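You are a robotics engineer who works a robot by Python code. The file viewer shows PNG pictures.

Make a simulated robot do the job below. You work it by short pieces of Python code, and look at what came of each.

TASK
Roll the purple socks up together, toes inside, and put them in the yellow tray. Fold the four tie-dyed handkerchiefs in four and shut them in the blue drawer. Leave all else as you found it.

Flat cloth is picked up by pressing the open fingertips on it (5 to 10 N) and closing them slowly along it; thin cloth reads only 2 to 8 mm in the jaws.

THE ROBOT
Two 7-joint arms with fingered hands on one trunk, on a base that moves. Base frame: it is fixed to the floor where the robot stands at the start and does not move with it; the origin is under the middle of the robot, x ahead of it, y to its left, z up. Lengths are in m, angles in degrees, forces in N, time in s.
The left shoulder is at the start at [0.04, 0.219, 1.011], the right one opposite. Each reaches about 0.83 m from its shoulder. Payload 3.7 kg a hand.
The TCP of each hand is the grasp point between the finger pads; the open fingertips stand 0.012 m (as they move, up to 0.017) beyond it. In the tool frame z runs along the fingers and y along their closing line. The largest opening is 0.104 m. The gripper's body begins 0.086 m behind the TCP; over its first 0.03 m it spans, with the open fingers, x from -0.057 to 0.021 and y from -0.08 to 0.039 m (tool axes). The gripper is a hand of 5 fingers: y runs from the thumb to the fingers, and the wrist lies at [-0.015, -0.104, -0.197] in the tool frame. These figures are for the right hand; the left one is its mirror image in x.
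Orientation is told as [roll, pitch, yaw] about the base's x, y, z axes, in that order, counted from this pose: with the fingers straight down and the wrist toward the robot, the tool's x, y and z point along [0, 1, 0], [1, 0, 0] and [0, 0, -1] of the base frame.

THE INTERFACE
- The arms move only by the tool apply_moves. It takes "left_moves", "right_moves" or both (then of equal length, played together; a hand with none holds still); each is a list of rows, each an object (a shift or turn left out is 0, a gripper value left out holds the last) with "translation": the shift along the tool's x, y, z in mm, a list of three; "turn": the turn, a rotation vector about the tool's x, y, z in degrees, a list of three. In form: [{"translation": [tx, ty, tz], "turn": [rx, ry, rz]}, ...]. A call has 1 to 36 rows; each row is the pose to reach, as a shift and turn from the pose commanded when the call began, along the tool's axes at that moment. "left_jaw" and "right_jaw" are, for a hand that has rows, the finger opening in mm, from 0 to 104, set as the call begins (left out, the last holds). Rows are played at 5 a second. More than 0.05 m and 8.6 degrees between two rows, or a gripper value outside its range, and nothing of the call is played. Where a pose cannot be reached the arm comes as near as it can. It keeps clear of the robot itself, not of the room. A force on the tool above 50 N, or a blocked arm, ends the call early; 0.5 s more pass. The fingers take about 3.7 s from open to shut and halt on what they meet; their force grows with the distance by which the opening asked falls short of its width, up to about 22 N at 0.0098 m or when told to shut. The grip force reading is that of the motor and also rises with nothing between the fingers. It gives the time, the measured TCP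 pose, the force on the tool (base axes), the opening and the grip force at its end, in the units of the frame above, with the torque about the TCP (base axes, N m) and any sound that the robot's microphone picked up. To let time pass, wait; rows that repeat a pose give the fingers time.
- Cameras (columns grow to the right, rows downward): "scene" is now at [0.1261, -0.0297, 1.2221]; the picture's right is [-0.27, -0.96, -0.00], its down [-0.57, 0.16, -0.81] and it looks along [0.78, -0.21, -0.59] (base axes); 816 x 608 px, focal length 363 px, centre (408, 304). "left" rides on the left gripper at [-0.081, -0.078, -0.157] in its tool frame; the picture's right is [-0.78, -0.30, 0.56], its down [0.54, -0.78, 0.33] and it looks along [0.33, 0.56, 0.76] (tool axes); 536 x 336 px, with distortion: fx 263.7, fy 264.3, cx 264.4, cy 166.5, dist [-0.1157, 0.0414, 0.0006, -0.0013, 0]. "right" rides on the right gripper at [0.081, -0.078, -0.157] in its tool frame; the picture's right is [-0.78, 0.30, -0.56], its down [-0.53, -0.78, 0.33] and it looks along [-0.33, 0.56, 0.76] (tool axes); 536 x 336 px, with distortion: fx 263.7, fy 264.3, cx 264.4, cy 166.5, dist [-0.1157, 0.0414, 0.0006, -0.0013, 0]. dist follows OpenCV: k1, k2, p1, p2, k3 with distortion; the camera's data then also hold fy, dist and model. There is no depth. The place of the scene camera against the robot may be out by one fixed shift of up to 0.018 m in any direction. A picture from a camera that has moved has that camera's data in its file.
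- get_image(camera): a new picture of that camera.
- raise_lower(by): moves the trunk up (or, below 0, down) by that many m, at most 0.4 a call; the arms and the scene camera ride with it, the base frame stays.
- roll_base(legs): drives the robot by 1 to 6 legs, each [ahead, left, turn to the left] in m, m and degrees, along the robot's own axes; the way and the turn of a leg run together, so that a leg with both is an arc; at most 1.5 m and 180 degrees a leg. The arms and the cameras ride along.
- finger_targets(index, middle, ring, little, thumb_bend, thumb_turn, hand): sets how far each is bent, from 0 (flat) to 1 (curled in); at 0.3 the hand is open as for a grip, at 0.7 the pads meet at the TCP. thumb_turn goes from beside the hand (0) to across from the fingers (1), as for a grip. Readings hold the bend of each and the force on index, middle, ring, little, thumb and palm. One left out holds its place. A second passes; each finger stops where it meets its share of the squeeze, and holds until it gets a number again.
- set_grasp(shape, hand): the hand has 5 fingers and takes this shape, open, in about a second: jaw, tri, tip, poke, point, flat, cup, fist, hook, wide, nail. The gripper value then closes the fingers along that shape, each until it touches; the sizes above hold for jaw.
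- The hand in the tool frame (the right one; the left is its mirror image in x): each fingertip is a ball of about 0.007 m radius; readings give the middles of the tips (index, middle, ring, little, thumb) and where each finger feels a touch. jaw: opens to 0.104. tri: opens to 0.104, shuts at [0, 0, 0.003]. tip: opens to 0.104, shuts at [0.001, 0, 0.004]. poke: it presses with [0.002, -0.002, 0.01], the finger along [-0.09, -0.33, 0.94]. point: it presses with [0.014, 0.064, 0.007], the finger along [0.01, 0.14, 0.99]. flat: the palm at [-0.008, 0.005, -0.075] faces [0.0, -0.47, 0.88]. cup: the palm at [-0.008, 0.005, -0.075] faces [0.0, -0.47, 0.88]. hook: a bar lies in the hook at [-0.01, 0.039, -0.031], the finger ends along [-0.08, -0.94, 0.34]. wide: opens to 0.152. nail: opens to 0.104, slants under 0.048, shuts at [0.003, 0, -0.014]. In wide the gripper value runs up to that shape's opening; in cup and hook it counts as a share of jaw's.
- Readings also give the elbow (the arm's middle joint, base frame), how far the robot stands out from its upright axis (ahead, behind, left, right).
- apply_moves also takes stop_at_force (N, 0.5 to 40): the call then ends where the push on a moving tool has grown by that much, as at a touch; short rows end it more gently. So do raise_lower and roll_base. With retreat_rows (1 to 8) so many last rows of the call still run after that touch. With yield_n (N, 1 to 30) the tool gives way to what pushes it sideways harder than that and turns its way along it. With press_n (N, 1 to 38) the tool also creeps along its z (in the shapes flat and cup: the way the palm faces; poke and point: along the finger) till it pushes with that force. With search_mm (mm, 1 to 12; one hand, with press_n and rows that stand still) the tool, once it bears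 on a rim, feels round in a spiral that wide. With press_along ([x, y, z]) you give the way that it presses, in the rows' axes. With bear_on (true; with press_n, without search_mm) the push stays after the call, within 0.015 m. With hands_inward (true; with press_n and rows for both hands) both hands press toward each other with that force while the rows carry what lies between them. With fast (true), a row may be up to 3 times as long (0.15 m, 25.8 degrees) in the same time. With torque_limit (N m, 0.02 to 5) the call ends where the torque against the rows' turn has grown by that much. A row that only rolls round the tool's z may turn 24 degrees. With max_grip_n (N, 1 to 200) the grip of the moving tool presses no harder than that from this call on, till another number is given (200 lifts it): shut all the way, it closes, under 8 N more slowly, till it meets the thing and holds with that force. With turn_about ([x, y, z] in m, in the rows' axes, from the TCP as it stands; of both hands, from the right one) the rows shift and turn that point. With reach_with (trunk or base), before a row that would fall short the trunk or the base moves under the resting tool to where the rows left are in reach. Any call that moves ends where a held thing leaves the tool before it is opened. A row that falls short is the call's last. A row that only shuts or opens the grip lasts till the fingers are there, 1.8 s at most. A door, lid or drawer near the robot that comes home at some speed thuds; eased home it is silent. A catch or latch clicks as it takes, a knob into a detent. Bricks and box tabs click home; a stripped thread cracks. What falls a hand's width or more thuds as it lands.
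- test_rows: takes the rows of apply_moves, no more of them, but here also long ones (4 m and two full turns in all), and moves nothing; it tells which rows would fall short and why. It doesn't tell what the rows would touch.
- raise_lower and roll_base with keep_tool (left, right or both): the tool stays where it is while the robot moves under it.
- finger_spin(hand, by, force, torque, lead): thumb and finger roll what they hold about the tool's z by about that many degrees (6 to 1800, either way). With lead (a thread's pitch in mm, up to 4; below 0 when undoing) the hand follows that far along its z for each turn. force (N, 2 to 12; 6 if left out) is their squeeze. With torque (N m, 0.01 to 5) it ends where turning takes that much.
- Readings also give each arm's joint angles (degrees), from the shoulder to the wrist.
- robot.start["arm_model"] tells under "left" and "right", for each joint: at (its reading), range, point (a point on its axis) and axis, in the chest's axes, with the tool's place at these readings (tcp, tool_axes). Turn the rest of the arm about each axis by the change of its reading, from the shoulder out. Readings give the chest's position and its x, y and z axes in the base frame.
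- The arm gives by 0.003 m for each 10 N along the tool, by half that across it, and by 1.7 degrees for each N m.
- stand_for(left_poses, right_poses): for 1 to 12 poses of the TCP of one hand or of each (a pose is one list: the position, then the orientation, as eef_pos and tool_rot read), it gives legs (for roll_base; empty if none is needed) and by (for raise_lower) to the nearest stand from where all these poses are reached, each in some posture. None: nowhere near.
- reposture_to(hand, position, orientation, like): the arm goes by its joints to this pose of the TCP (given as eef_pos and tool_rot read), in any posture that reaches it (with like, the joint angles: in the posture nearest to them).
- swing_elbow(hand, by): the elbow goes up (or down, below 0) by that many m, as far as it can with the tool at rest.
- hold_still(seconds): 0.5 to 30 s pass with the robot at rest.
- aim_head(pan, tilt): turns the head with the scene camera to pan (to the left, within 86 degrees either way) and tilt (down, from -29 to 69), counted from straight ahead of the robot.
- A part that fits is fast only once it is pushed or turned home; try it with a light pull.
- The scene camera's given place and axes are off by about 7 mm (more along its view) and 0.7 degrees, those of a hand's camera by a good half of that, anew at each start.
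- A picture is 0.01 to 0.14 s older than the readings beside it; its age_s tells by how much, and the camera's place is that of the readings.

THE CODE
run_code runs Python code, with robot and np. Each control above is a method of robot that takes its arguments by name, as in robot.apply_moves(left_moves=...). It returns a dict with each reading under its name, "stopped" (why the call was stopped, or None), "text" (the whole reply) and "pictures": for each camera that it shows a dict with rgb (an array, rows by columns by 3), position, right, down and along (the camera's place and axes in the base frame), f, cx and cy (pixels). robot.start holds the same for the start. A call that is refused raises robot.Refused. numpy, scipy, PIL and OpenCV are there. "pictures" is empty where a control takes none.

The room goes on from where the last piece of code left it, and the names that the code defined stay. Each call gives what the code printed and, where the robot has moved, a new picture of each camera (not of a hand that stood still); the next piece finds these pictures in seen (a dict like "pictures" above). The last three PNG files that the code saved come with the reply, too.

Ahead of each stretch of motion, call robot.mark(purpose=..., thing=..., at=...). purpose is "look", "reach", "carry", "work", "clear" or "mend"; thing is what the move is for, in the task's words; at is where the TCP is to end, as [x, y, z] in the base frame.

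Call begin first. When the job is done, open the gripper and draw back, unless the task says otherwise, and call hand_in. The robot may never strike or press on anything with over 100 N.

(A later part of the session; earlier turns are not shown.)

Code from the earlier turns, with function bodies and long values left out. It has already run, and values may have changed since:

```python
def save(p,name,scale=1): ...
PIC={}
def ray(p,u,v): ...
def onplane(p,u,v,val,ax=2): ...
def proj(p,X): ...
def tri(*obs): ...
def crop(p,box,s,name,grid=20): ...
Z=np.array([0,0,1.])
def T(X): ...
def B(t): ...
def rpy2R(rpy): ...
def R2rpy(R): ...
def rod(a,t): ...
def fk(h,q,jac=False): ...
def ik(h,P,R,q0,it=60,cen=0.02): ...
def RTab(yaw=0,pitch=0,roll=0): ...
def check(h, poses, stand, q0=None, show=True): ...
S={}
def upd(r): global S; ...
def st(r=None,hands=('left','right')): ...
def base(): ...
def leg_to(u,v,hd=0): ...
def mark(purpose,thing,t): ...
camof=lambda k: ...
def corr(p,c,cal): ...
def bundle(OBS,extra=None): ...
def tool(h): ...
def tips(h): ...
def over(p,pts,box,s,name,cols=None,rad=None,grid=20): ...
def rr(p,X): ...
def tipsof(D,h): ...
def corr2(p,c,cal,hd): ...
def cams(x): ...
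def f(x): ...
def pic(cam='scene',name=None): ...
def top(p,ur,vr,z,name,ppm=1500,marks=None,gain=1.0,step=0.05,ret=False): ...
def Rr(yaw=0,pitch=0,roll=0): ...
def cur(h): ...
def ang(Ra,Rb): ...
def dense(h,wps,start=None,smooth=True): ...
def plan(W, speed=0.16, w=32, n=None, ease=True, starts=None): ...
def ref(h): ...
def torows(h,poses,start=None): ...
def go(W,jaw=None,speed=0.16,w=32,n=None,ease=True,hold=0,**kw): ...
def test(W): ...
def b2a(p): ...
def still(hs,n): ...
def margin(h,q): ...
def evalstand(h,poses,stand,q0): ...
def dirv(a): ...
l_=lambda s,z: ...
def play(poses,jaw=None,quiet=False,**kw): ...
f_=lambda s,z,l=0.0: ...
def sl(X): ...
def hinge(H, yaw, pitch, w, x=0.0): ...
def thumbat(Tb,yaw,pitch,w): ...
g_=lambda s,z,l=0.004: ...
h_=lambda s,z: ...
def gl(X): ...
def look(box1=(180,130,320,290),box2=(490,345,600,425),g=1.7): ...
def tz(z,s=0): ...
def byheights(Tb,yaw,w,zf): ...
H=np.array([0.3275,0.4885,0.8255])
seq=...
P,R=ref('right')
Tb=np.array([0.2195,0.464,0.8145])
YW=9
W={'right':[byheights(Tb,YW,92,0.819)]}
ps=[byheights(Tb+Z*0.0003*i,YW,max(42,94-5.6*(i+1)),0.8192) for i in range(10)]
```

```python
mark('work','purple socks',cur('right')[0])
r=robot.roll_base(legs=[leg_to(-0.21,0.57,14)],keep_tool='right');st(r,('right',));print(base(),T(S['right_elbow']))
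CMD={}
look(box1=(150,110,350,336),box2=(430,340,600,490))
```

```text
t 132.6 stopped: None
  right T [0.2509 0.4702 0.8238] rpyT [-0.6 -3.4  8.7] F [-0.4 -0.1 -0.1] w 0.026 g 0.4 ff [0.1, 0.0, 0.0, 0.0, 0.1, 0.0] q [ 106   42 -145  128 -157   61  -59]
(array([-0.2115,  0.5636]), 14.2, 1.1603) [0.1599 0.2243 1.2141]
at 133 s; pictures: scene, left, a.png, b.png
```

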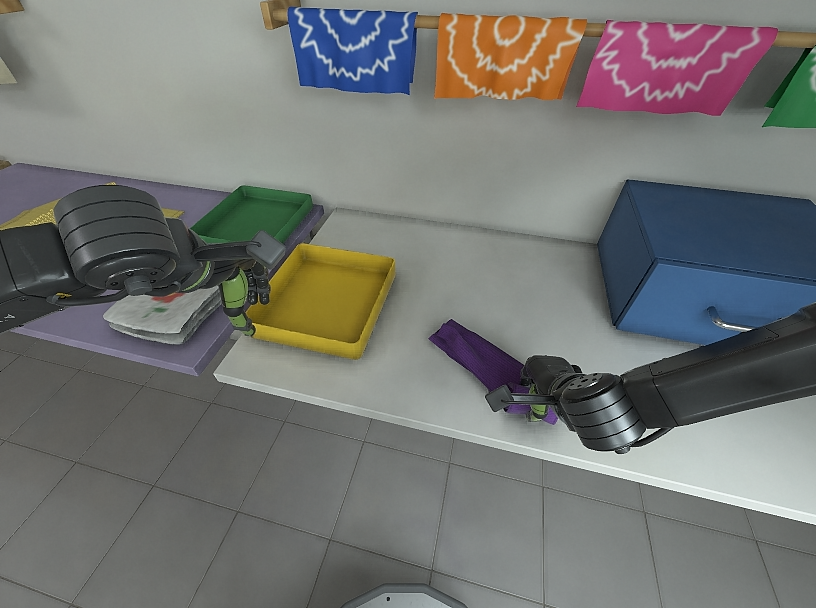

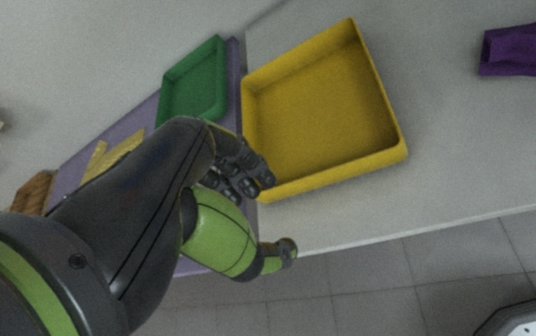

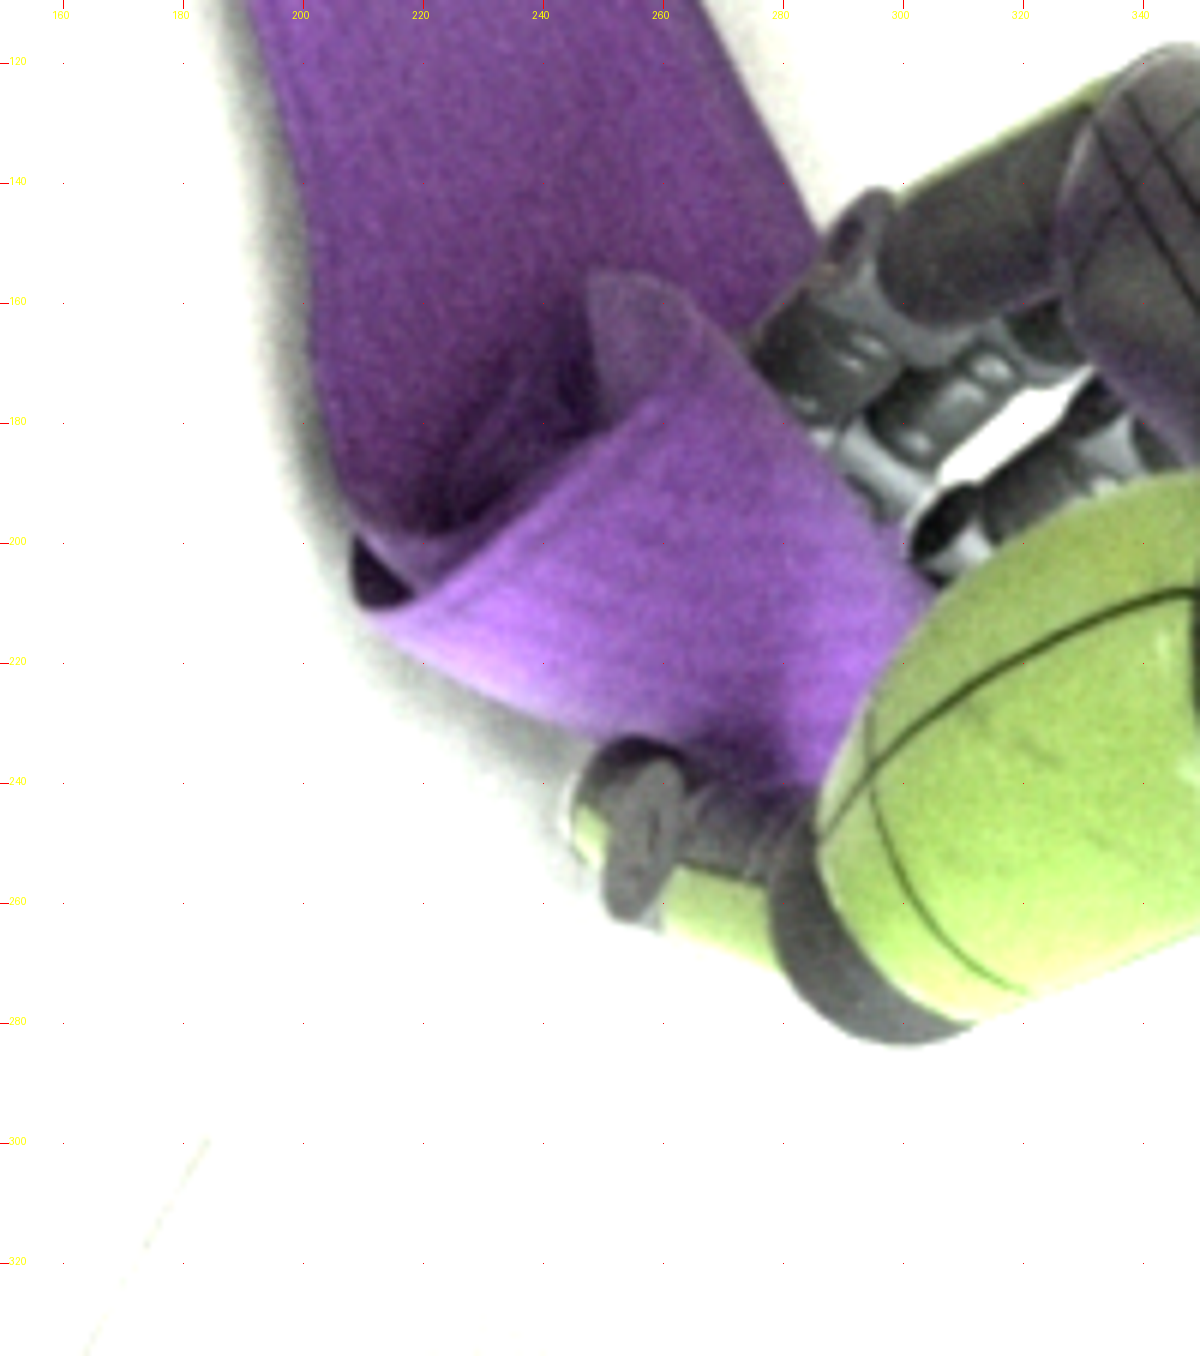

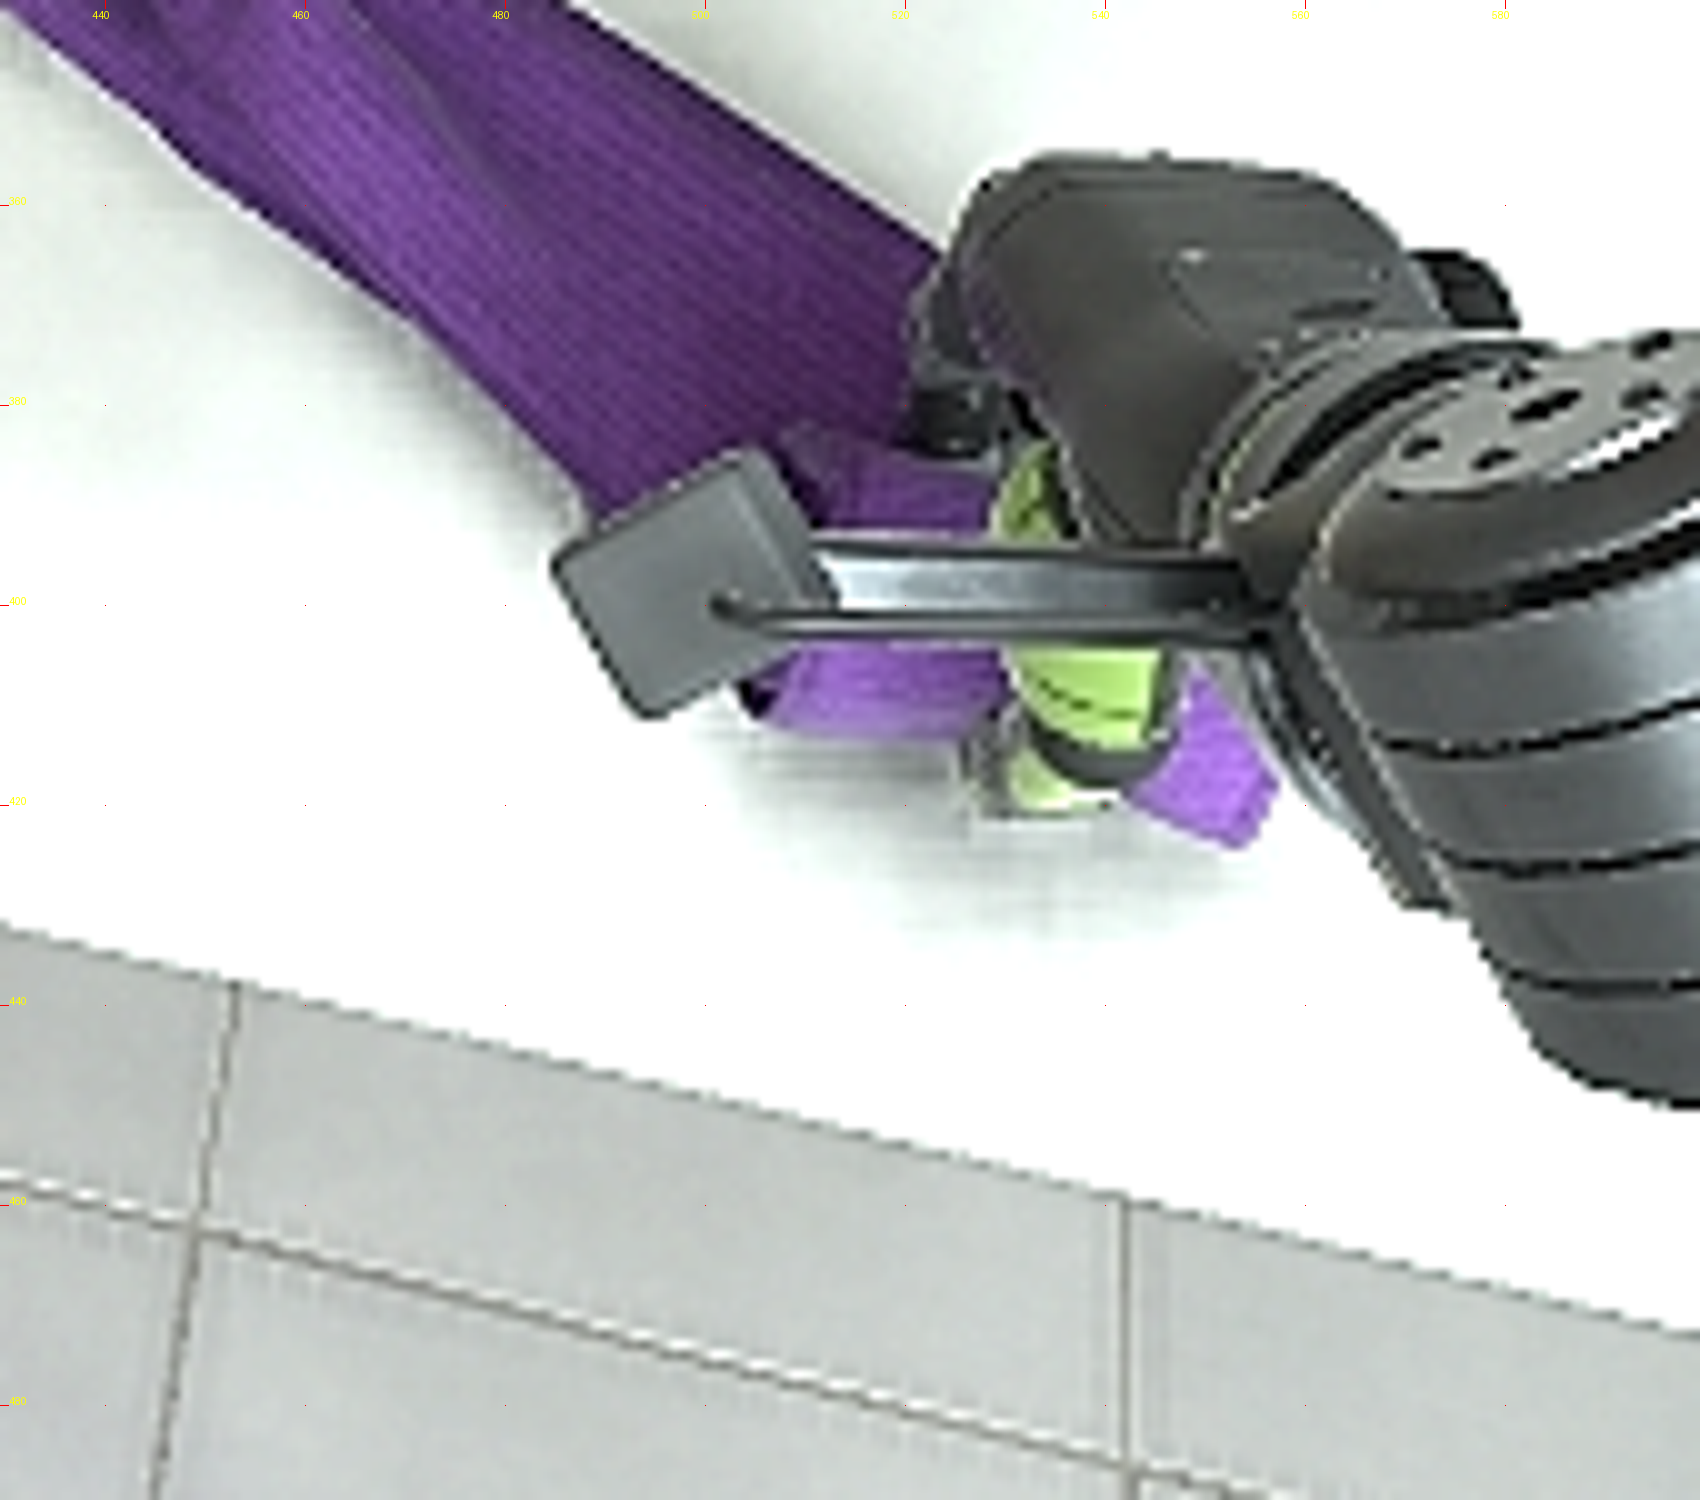

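```python
top(PIC['sx'],(0.18,0.48),(0.38,0.72),0.807,'a.png',ppm=3000,step=0.02,marks=T(tips('right')),gain=1.3)
W={'right':[((0.258,0.478,0.838),Rr(22,12)),((0.278,0.497,0.846),Rr(42,35)),((0.30,0.52,0.838),Rr(55,55))]}
test(W)
poses=[((0.251,0.47,0.824),Rr(9,-3)),((0.258,0.478,0.838),Rr(22,12)),((0.278,0.497,0.846),Rr(42,35)),((0.30,0.52,0.838),Rr(55,55)),((0.32,0.55,0.83),Rr(55,5)),((0.31,0.535,0.822),Rr(57,-3)),((0.345,0.59,0.84),Rr(57,55)),((0.35,0.6,0.825),Rr(57,-3)),((0.385,0.65,0.84),Rr(57,50))]
res=[]
for u in(-0.08,-0.12,-0.16,-0.21):
  for v in(0.5,0.57,0.64,0.7):
    for hd in(14,22,30):
        e=evalstand('right',poses,(u,v,1.16,hd),[70,60,-85,120,-130,55,-130]);res.append((min(e[:6]),sum(e),(u,v,hd),e))
for r_ in sorted(res,reverse=True)[:12]:print(r_)
```

```text
right hand would fall short: row 3 (row 3: joint 7 at its end (1 is at the shoulder); short by 0.009 m and 6.0 degrees; another posture of the arm reaches the last pose; with reach_with the robot looks for a place from which the rows are in reach)
right fingertips at the last pose, as now bent (base frame): [[0.473, 0.383, 0.822], [0.482, 0.368, 0.821], [0.491, 0.354, 0.827], [0.509, 0.348, 0.832], [0.458, 0.365, 0.854]]
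(5, 96, (-0.12, 0.5, 14), [5, 14, 38, 12, 32, 23, -16, 30, -42])
(3, 91, (-0.16, 0.5, 22), [3, 15, 34, 9, 33, 26, -19, 32, -42])
(3, 59, (-0.21, 0.5, 30), [3, 18, 28, 4, 27, 31, -29, 28, -51])
(3, 52, (-0.16, 0.5, 14), [6, 21, 30, 3, 31, 30, -39, 34, -64])
(3, 43, (-0.16, 0.57, 14), [3, 16, 25, 3, 23, 25, -27, 25, -50])
(-3, 108, (-0.16, 0.5, 30), [-3, 9, 33, 15, 27, 21, 3, 28, -25])
(-3, 106, (-0.08, 0.5, 14), [-3, 7, 31, 20, 25, 17, 6, 23, -20])
(-3, 105, (-0.12, 0.5, 22), [-3, 8, 32, 17, 25, 19, 4, 25, -22])
(-4, -11, (-0.16, 0.64, 14), [-3, 14, 17, -4, 11, 9, -28, 16, -43])
(-5, 29, (-0.21, 0.57, 30), [-5, 14, 22, 3, 18, 19, -24, 21, -39])
(-7, -31, (-0.21, 0.64, 30), [-6, 14, 14, -7, 5, 3, -24, 7, -37])
(-8, 74, (-0.16, 0.57, 22), [-8, 10, 29, 9, 26, 23, -12, 29, -32])
at 133 s; pictures: scene, a.png
```

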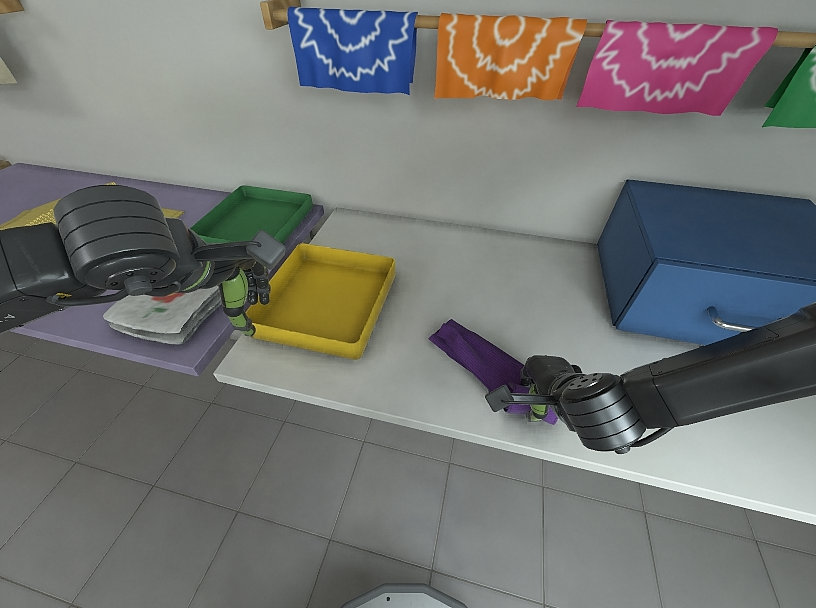

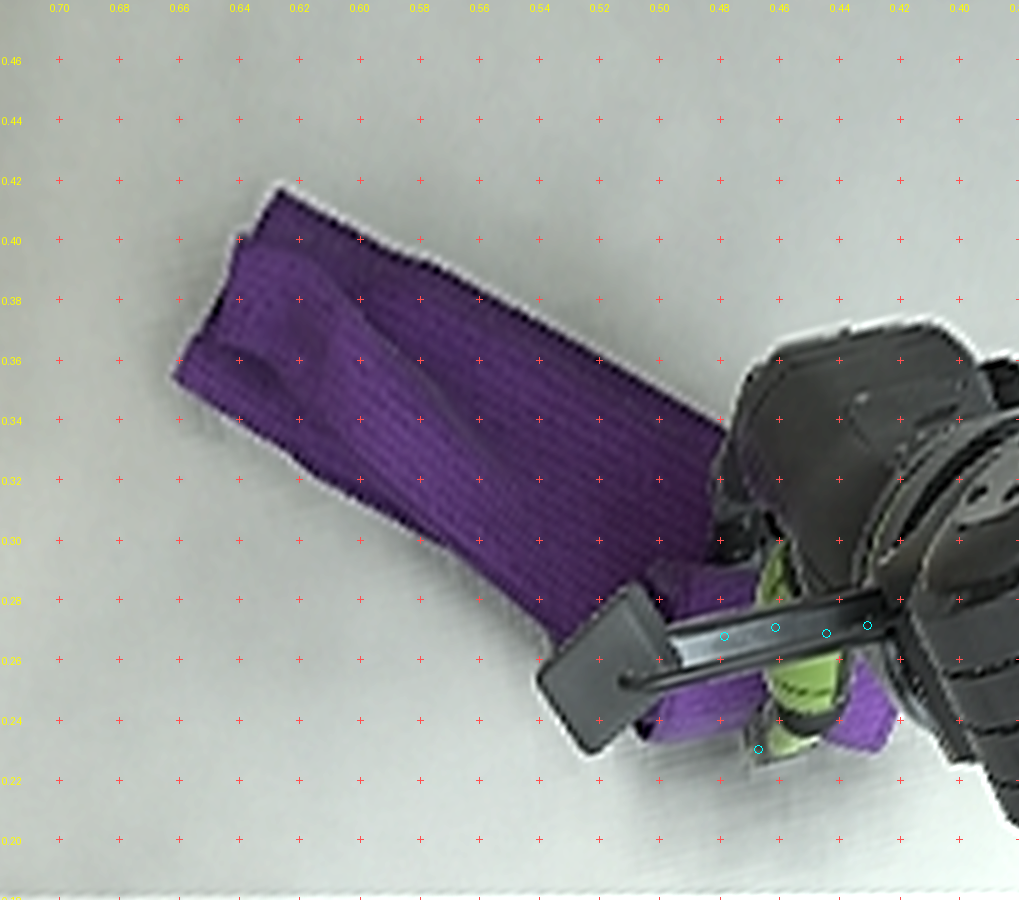

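```python
import time, inspect
st(S,['right','left'])
p=pic('scene','s0'); q=pic('right','r0')
from PIL import Image
Image.fromarray(p['rgb']).resize((1632,1216),Image.LANCZOS).save('a.png')
Image.fromarray(q['rgb']).resize((1608,1008),Image.LANCZOS).save('b.png')
```

```text
t 132.6 stopped: None
  right T [0.2509 0.4702 0.8238] rpyT [-0.6 -3.4  8.7] F [-0.4 -0.1 -0.1] w 0.026 g 0.4 ff [0.1, 0.0, 0.0, 0.0, 0.1, 0.0] q [ 106   42 -145  128 -157   61  -59]
  left T [0.183  0.8757 1.0002] rpyT [-0.1 -0.6 14.7] F [ 0.  -0.1  0.4] w 0.0399 g 0.1 ff [0.1, 0.0, 0.0, 0.1, 0.0, 0.0] q [  80   57  -70  126 -123   88 -114]
at 133 s; pictures: a.png, b.png
```

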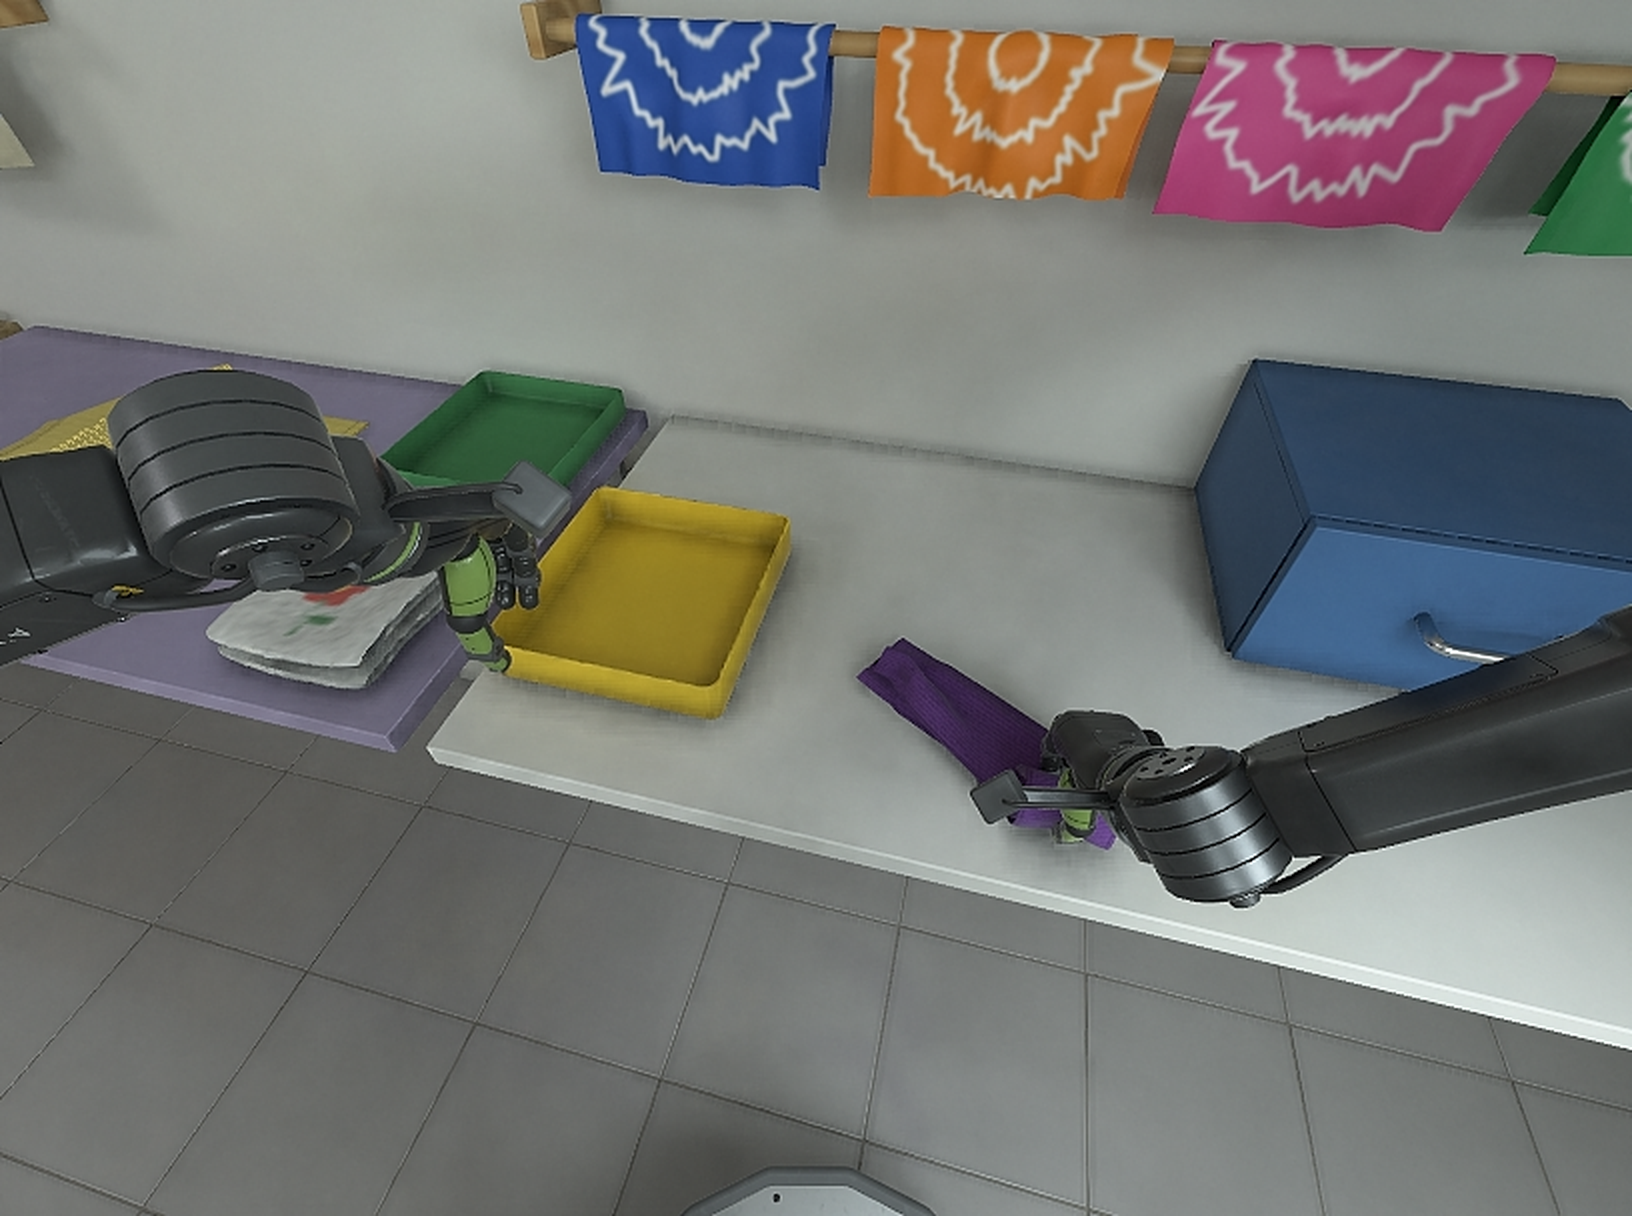

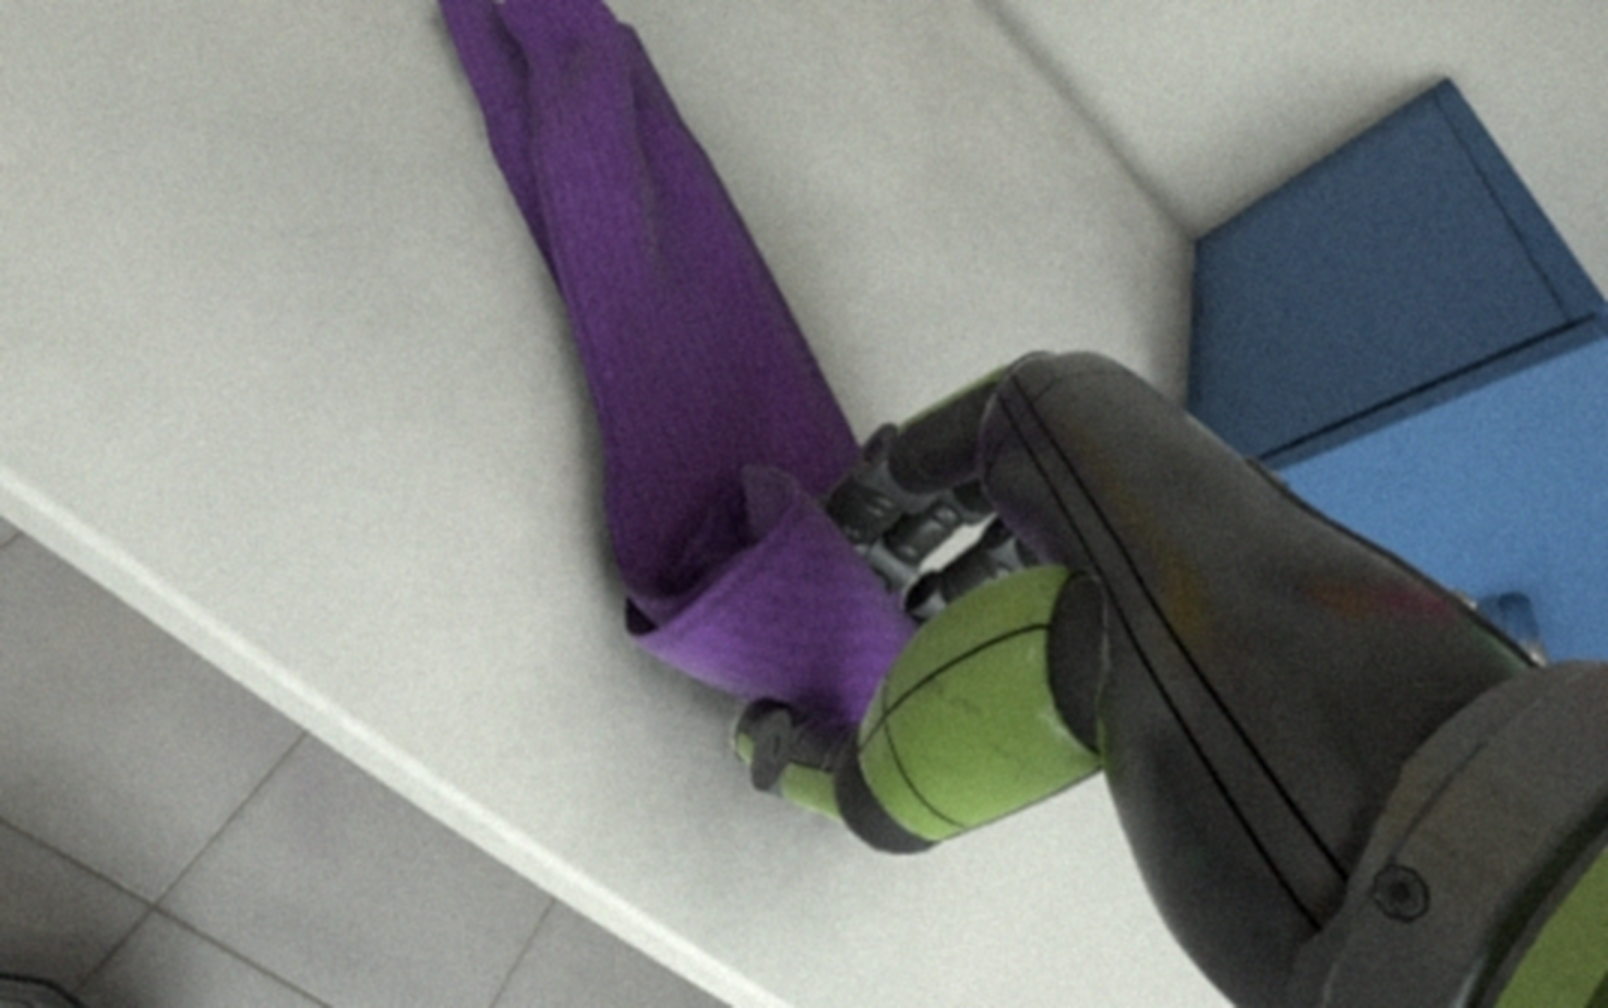

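```python
P=[((0.251,0.470,0.824),8.7,-3.4),((0.258,0.478,0.838),22,12),((0.278,0.497,0.846),42,35),((0.30,0.52,0.838),55,58),((0.305,0.53,0.84),55,10),((0.305,0.53,0.824),55,-10),((0.345,0.585,0.838),57,58),((0.345,0.59,0.824),57,-10),((0.375,0.635,0.838),57,55)]
poses=[(np.array(t),Rr(y,p_)) for t,y,p_ in P]
q0=np.array(S['right_joint angles'])
res=[]
t0=time.time()
for u in(-0.14,-0.08,-0.02):
  for v in(0.42,0.48,0.54):
    for hd in(14,28):
        m=evalstand('right',poses,(u,v,1.16,hd),q0)
        res.append((min(m),u,v,hd,m))
for r_ in sorted(res,reverse=True)[:10]: print(r_)
print(time.time()-t0)
print(S['text'])
```

```text
(-14, -0.02, 0.48, 14, [-14, -3, 24, 26, 15, -7, 16, 3, 5])
(-15, -0.08, 0.42, 28, [5, 8, 31, 24, 21, -6, 9, 5, -15])
(-23, -0.08, 0.54, 14, [-23, 3, 27, 19, 18, 7, 7, 13, -11])
(-25, -0.14, 0.48, 28, [3, 9, 33, 16, 24, 6, -3, 13, -25])
(-26, -0.02, 0.42, 28, [3, 3, 22, 27, 13, -26, 22, -7, 12])
(-26, -0.08, 0.48, 14, [4, 10, 34, 18, 24, 5, 3, 11, -26])
(-26, -0.14, 0.54, 28, [-26, 4, 27, 16, 18, 7, 5, 15, -13])
(-27, -0.08, 0.48, 28, [-27, -11, 22, 25, 13, 3, 15, 4, 6])
(-32, -0.02, 0.42, 14, [9, 11, 34, 21, 24, -16, 4, 4, -32])
(-40, -0.02, 0.48, 28, [-39, -40, 13, 28, 4, -24, 23, -16, 20])
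2.45350980758667
t: 132.6
left_eef_pos: [0.4912, 0.7477, 1.0002]
left_tool_rot: [-0.1, -0.6, -6.8]
left_wrist_force: [0.0, -0.1, 0.4]
left_torque: [0.04, 0.02, 0.01]
left_width: 0.0399
left_gripper_force: 0.1
left_shape: jaw
left_bend: [0.54, 0.54, 0.55, 0.55, 0.55, 1.0]
left_finger forces: [0.1, 0.0, 0.0, 0.1, 0.0, 0.0]
left_fingertips: [[-0.0065, 0.0271, 0.0034], [0.0108, 0.028, 0.0036], [0.0282, 0.0279, 0.0], [0.0421, 0.0306, -0.012], [-0.0007, -0.0283, 0.0041]]
left_joint angles: [80.0, 57.0, -70.4, 126.4, -122.6, 87.6, -113.6]
left_elbow: [0.2989, 1.048, 1.1349]
right_eef_pos: [0.4058, 0.3455, 0.8238]
right_tool_rot: [-0.6, -3.4, -12.8]
right_wrist_force: [-0.4, 0.0, -0.1]
right_torque: [0.0, -0.07, 0.02]
right_width: 0.026
right_gripper_force: 0.4
right_shape: jaw
right_bend: [0.63, 0.62, 0.66, 0.66, 0.58, 1.0]
right_finger forces: [0.1, 0.0, 0.0, 0.0, 0.1, 0.0]
right_fingertips: [[0.0057, 0.0178, 0.0021], [-0.0116, 0.0181, 0.0037], [-0.0282, 0.0139, 0.0008], [-0.0423, 0.0151, -0.0123], [0.0001, -0.0212, 0.003]]
right_joint angles: [106.5, 42.2, -144.9, 127.8, -156.9, 61.3, -59.4]
right_elbow: [0.231, 0.1501, 1.2141]
trunk travel left (down, up): [-0.398, 0.074]
robot x, y, heading: [0.0098, 0.6019, -7.3]
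stands out: [0.52, 0.35, 0.54, 0.5]
chest position: [0.0126, 0.6075, 1.1603]
chest axes: [[0.9914, -0.1308, -0.0007], [0.1308, 0.9914, -0.0007], [0.0008, 0.0006, 1.0]]
head pan, tilt: [0.1, 45.0]
at 133 s; pictures: none, as the robot has not moved
```

```python
mark('work','purple socks',(0.30,0.52,0.838))
r=upd(robot.roll_base(legs=[leg_to(-0.09,0.485,14)],keep_tool='right')); CMD={}
print([l for l in r['text'].split('\n') if not l.startswith(('left_','right_'))]); st(); print(base())
look()
```

```text
['t: 136.1', 'trunk travel left (down, up): [-0.399, 0.073]', 'robot x, y, heading: [0.094, 0.4864, -7.7]', 'stands out: [0.52, 0.34, 0.54, 0.39]', 'chest position: [0.0984, 0.4888, 1.1611]', 'chest axes: [[0.9911, -0.1334, -0.0025], [0.1334, 0.9911, -0.0002], [0.0025, -0.0001, 1.0]]', 'head pan, tilt: [0.1, 45.0]']
t 136.1 stopped: None
  left T [0.3058 0.7954 1.0002] rpyT [-0.1 -0.5 14.6] F [ 0.2 -0.2  0.2] w 0.0399 g 0.0 ff [0.0, 0.1, 0.0, 0.1, 0.0, 0.1] q [  80   57  -70  127 -123   88 -114]
  right T [0.2521 0.4708 0.8236] rpyT [-0.7 -3.3  8.5] F [-0.  -0.2 -0.2] w 0.026 g 0.1 ff [0.0, 0.1, 0.0, 0.0, 0.0, 0.0] q [  93   21 -133  139 -151   91  -42]
(array([-0.0908,  0.487 ]), 13.8, 1.1611)
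at 136 s; pictures: scene, left, a.png, b.png
```

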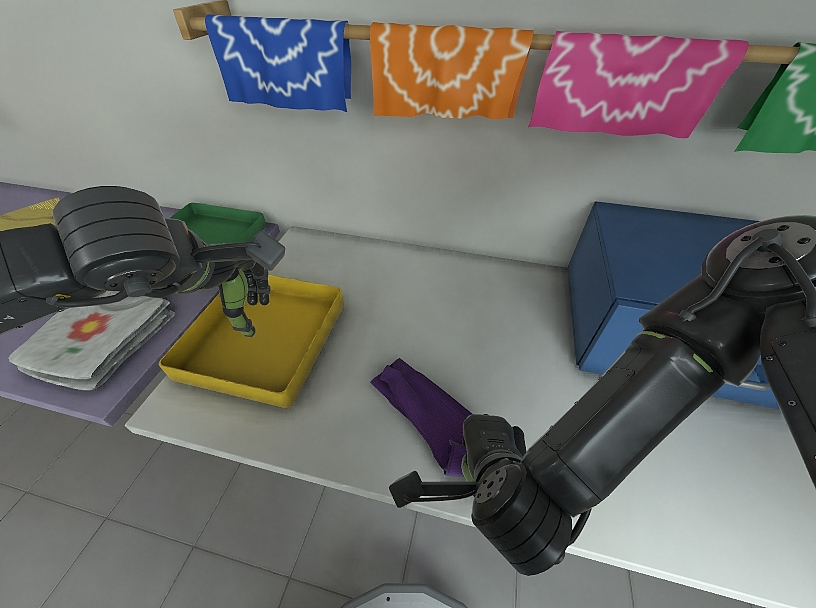

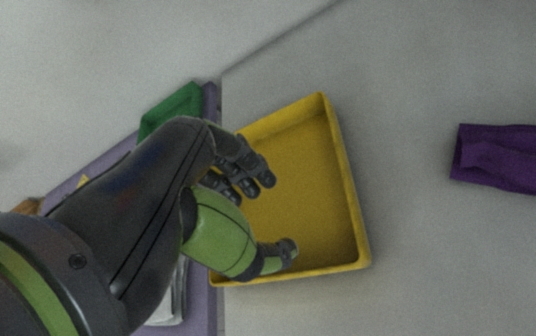

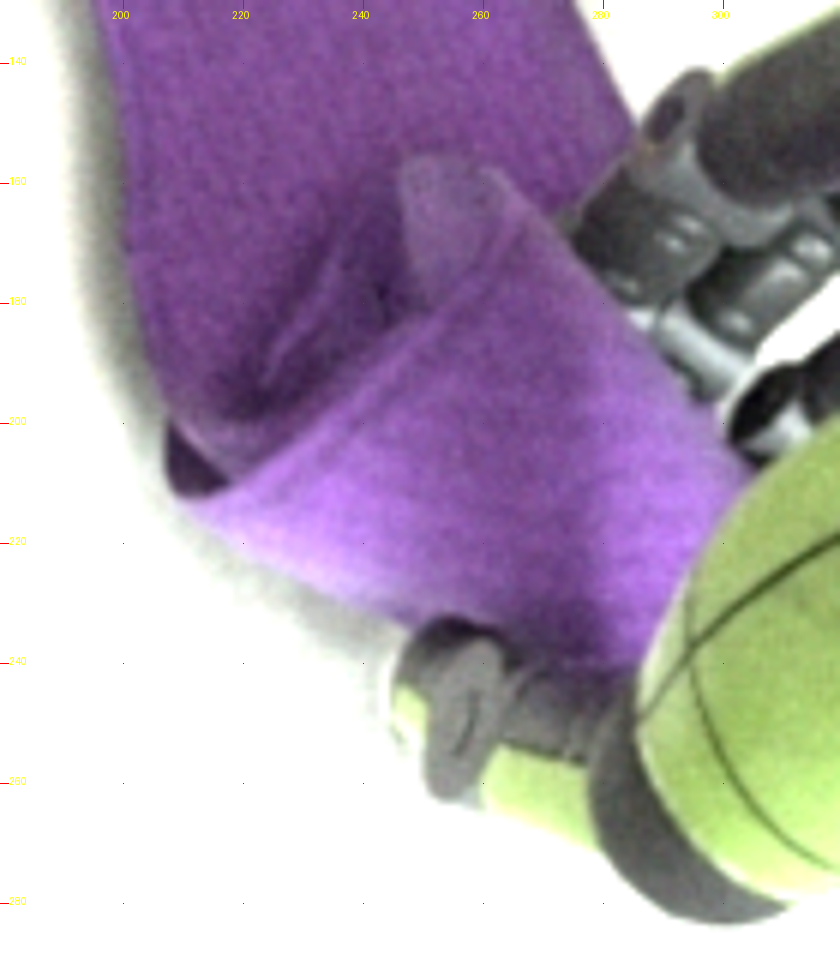

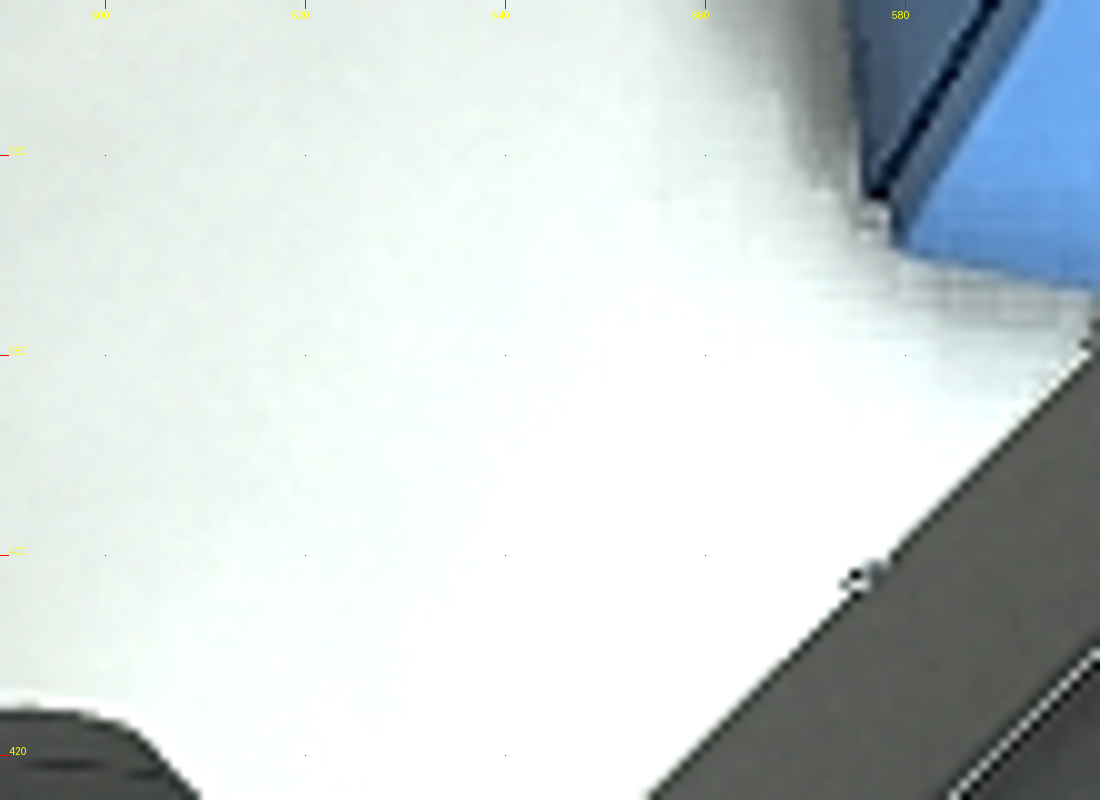

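```python
mark('work','purple socks',(0.295,0.51,0.838))
play(still(['right'],3),jaw={'right':12})
go({'right':[((0.257,0.476,0.837),Rr(20,12)),((0.274,0.490,0.845),Rr(40,35))]},speed=0.08,w=28)
look((170,120,330,290),(360,345,500,490))
```

```text
t 137.4 stopped: None
  right T [0.2517 0.4711 0.8239] rpyT [-0.8 -3.3  8.5] F [-0.2  0.   0.4] w 0.0118 g 5.5 ff [0.1, 0.0, 0.0, 0.0, 0.1, 0.0] q [  93   21 -133  139 -151   91  -42]
t 140.2 stopped: None
  right T [0.2732 0.49   0.8457] rpyT [ 0.1 34.8 40.2] F [ 0.3 -0.3 -0.2] w 0.0048 g 0.3 ff [0.0, 0.0, 0.0, 0.0, 0.1, 0.0] q [ 102   25 -123  111  -92   59 -122]
at 140 s; pictures: scene, right, a.png, b.png
```

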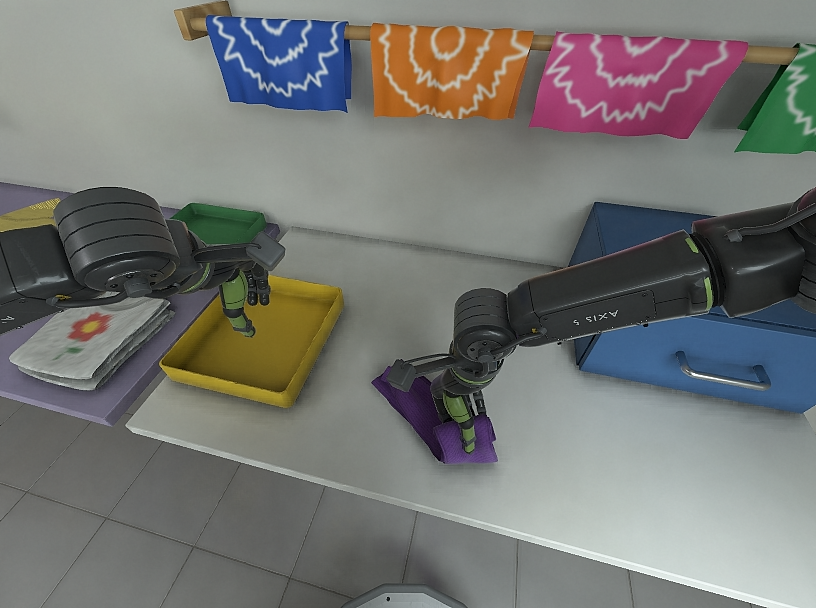

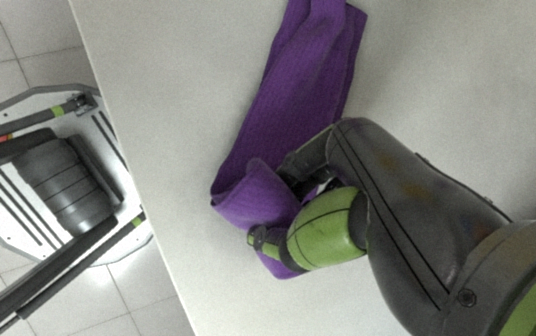

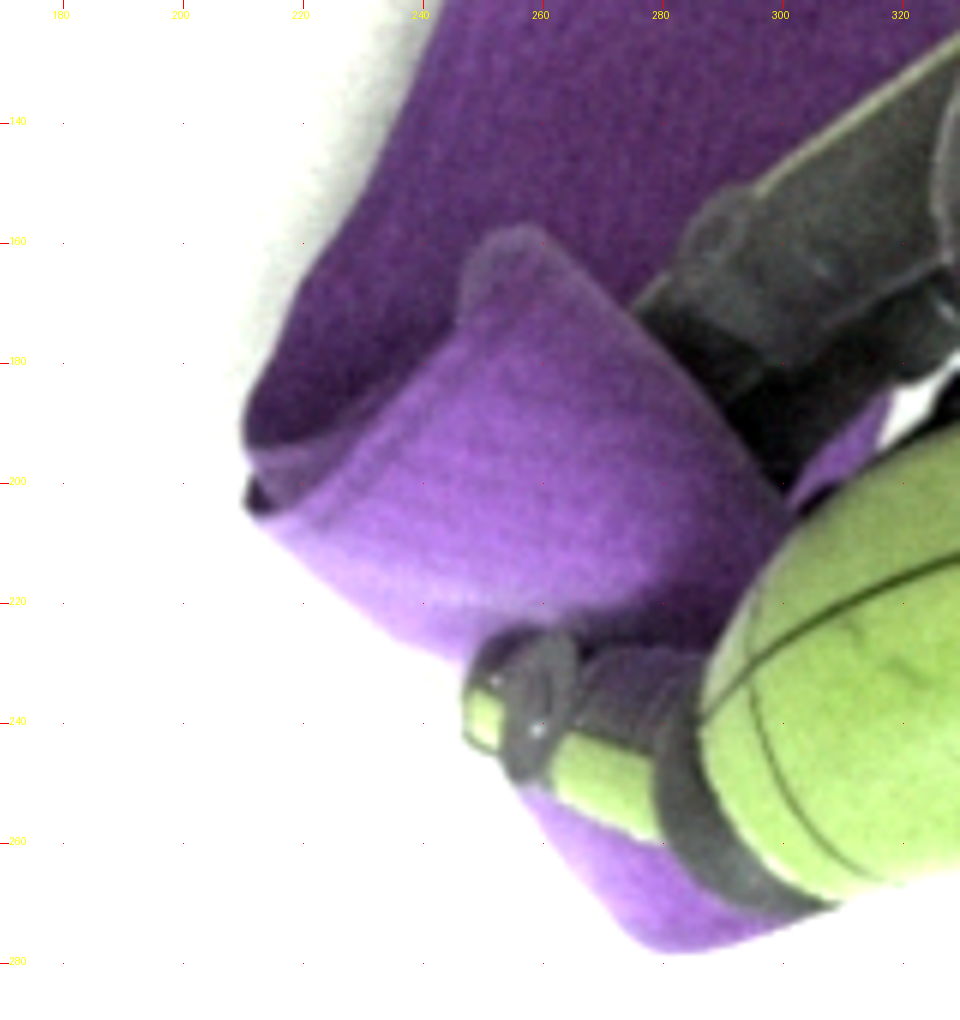

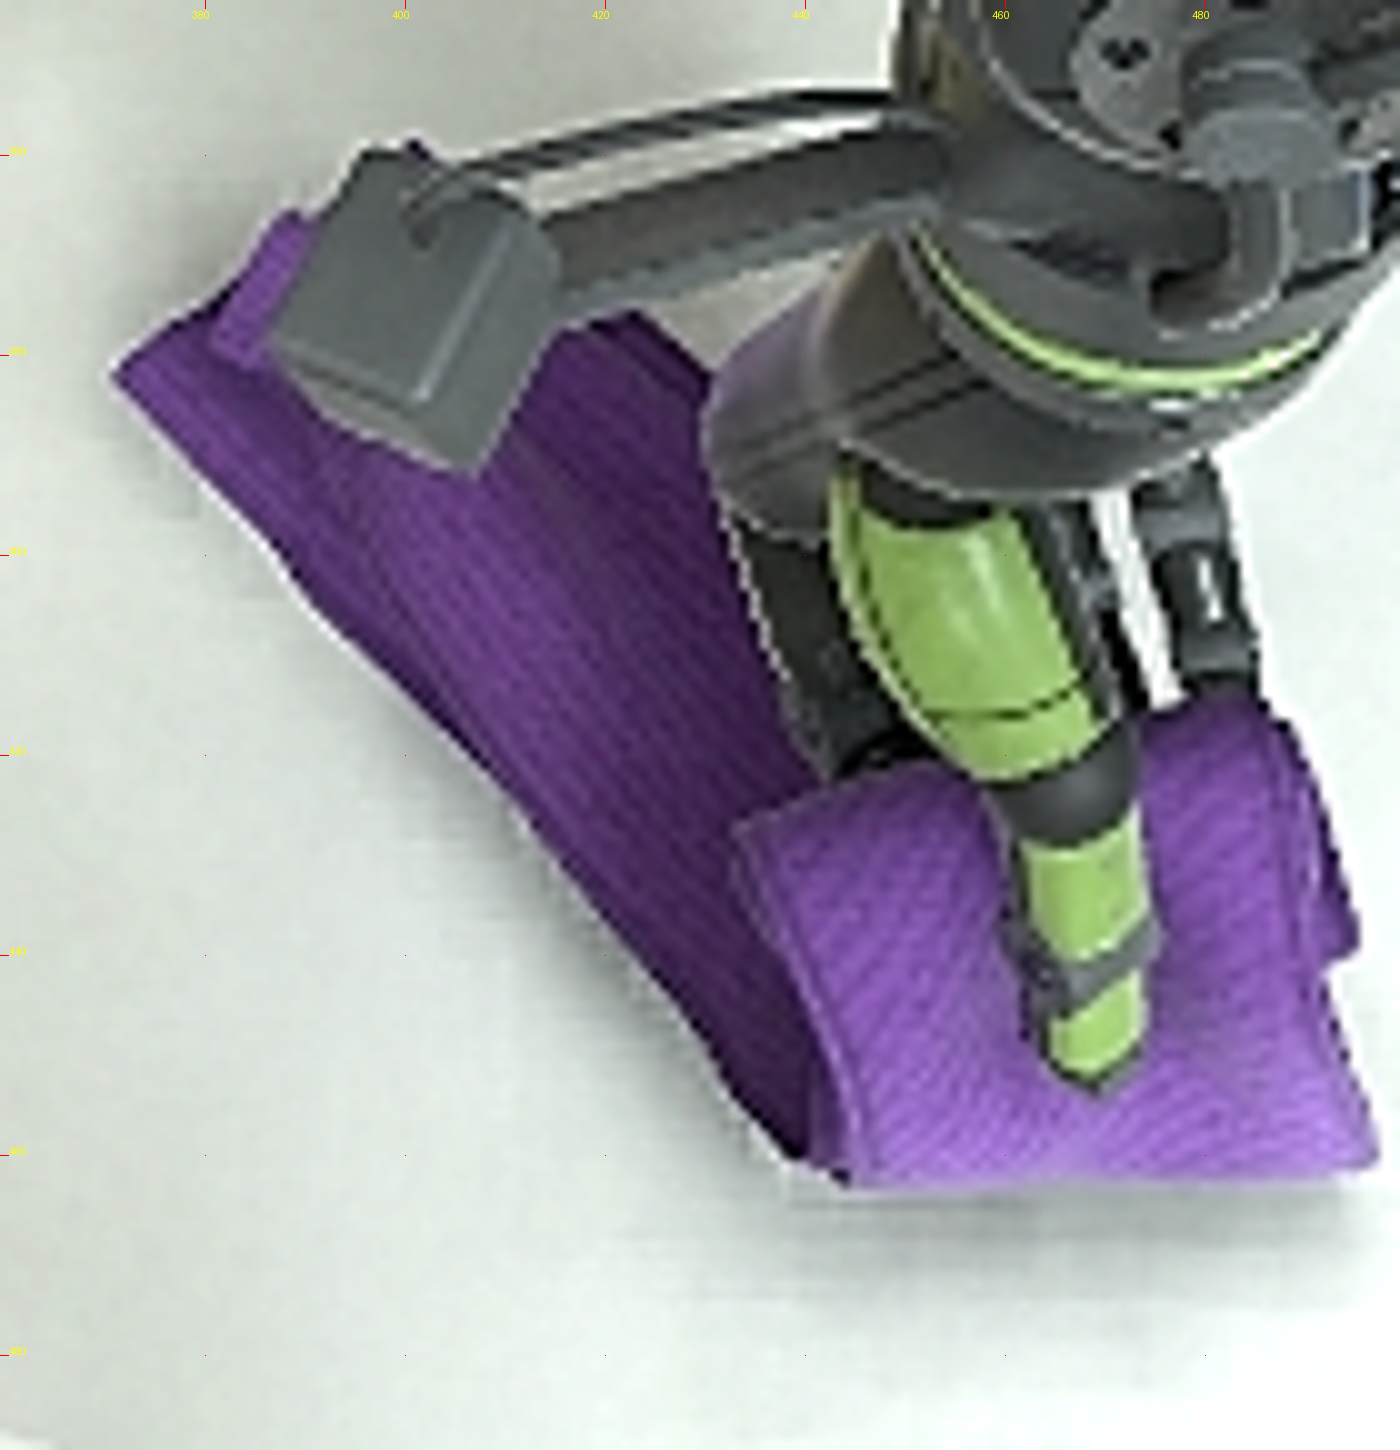

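```python
for a,b in [((444,463),(212,206)),((497,460),(281,278)),((433,427),(254,159))]:
    print(tri((PIC['sx'],*a),(PIC['rx'],*b)))
print(T(tips('right')))
top('sx',(0.18,0.46),(0.40,0.72),0.806,'a.png',ppm=3000,gain=1.5,step=0.02)
top('rx',(0.18,0.46),(0.40,0.72),0.806,'b.png',ppm=3000,gain=1.5,step=0.02)
```

```text
(array([0.4079, 0.3859, 0.8344]), [0.0017, 0.0017])
(array([0.4073, 0.3056, 0.8356]), [0.0076, 0.0076])
(array([0.4507, 0.3979, 0.8586]), [0.0011, 0.0011])
[[0.2733 0.499  0.8371]
 [0.2845 0.4855 0.8372]
 [0.2929 0.4711 0.8434]
 [0.3082 0.4641 0.853 ]
 [0.2614 0.4815 0.85  ]]
at 140 s; pictures: a.png, b.png
```

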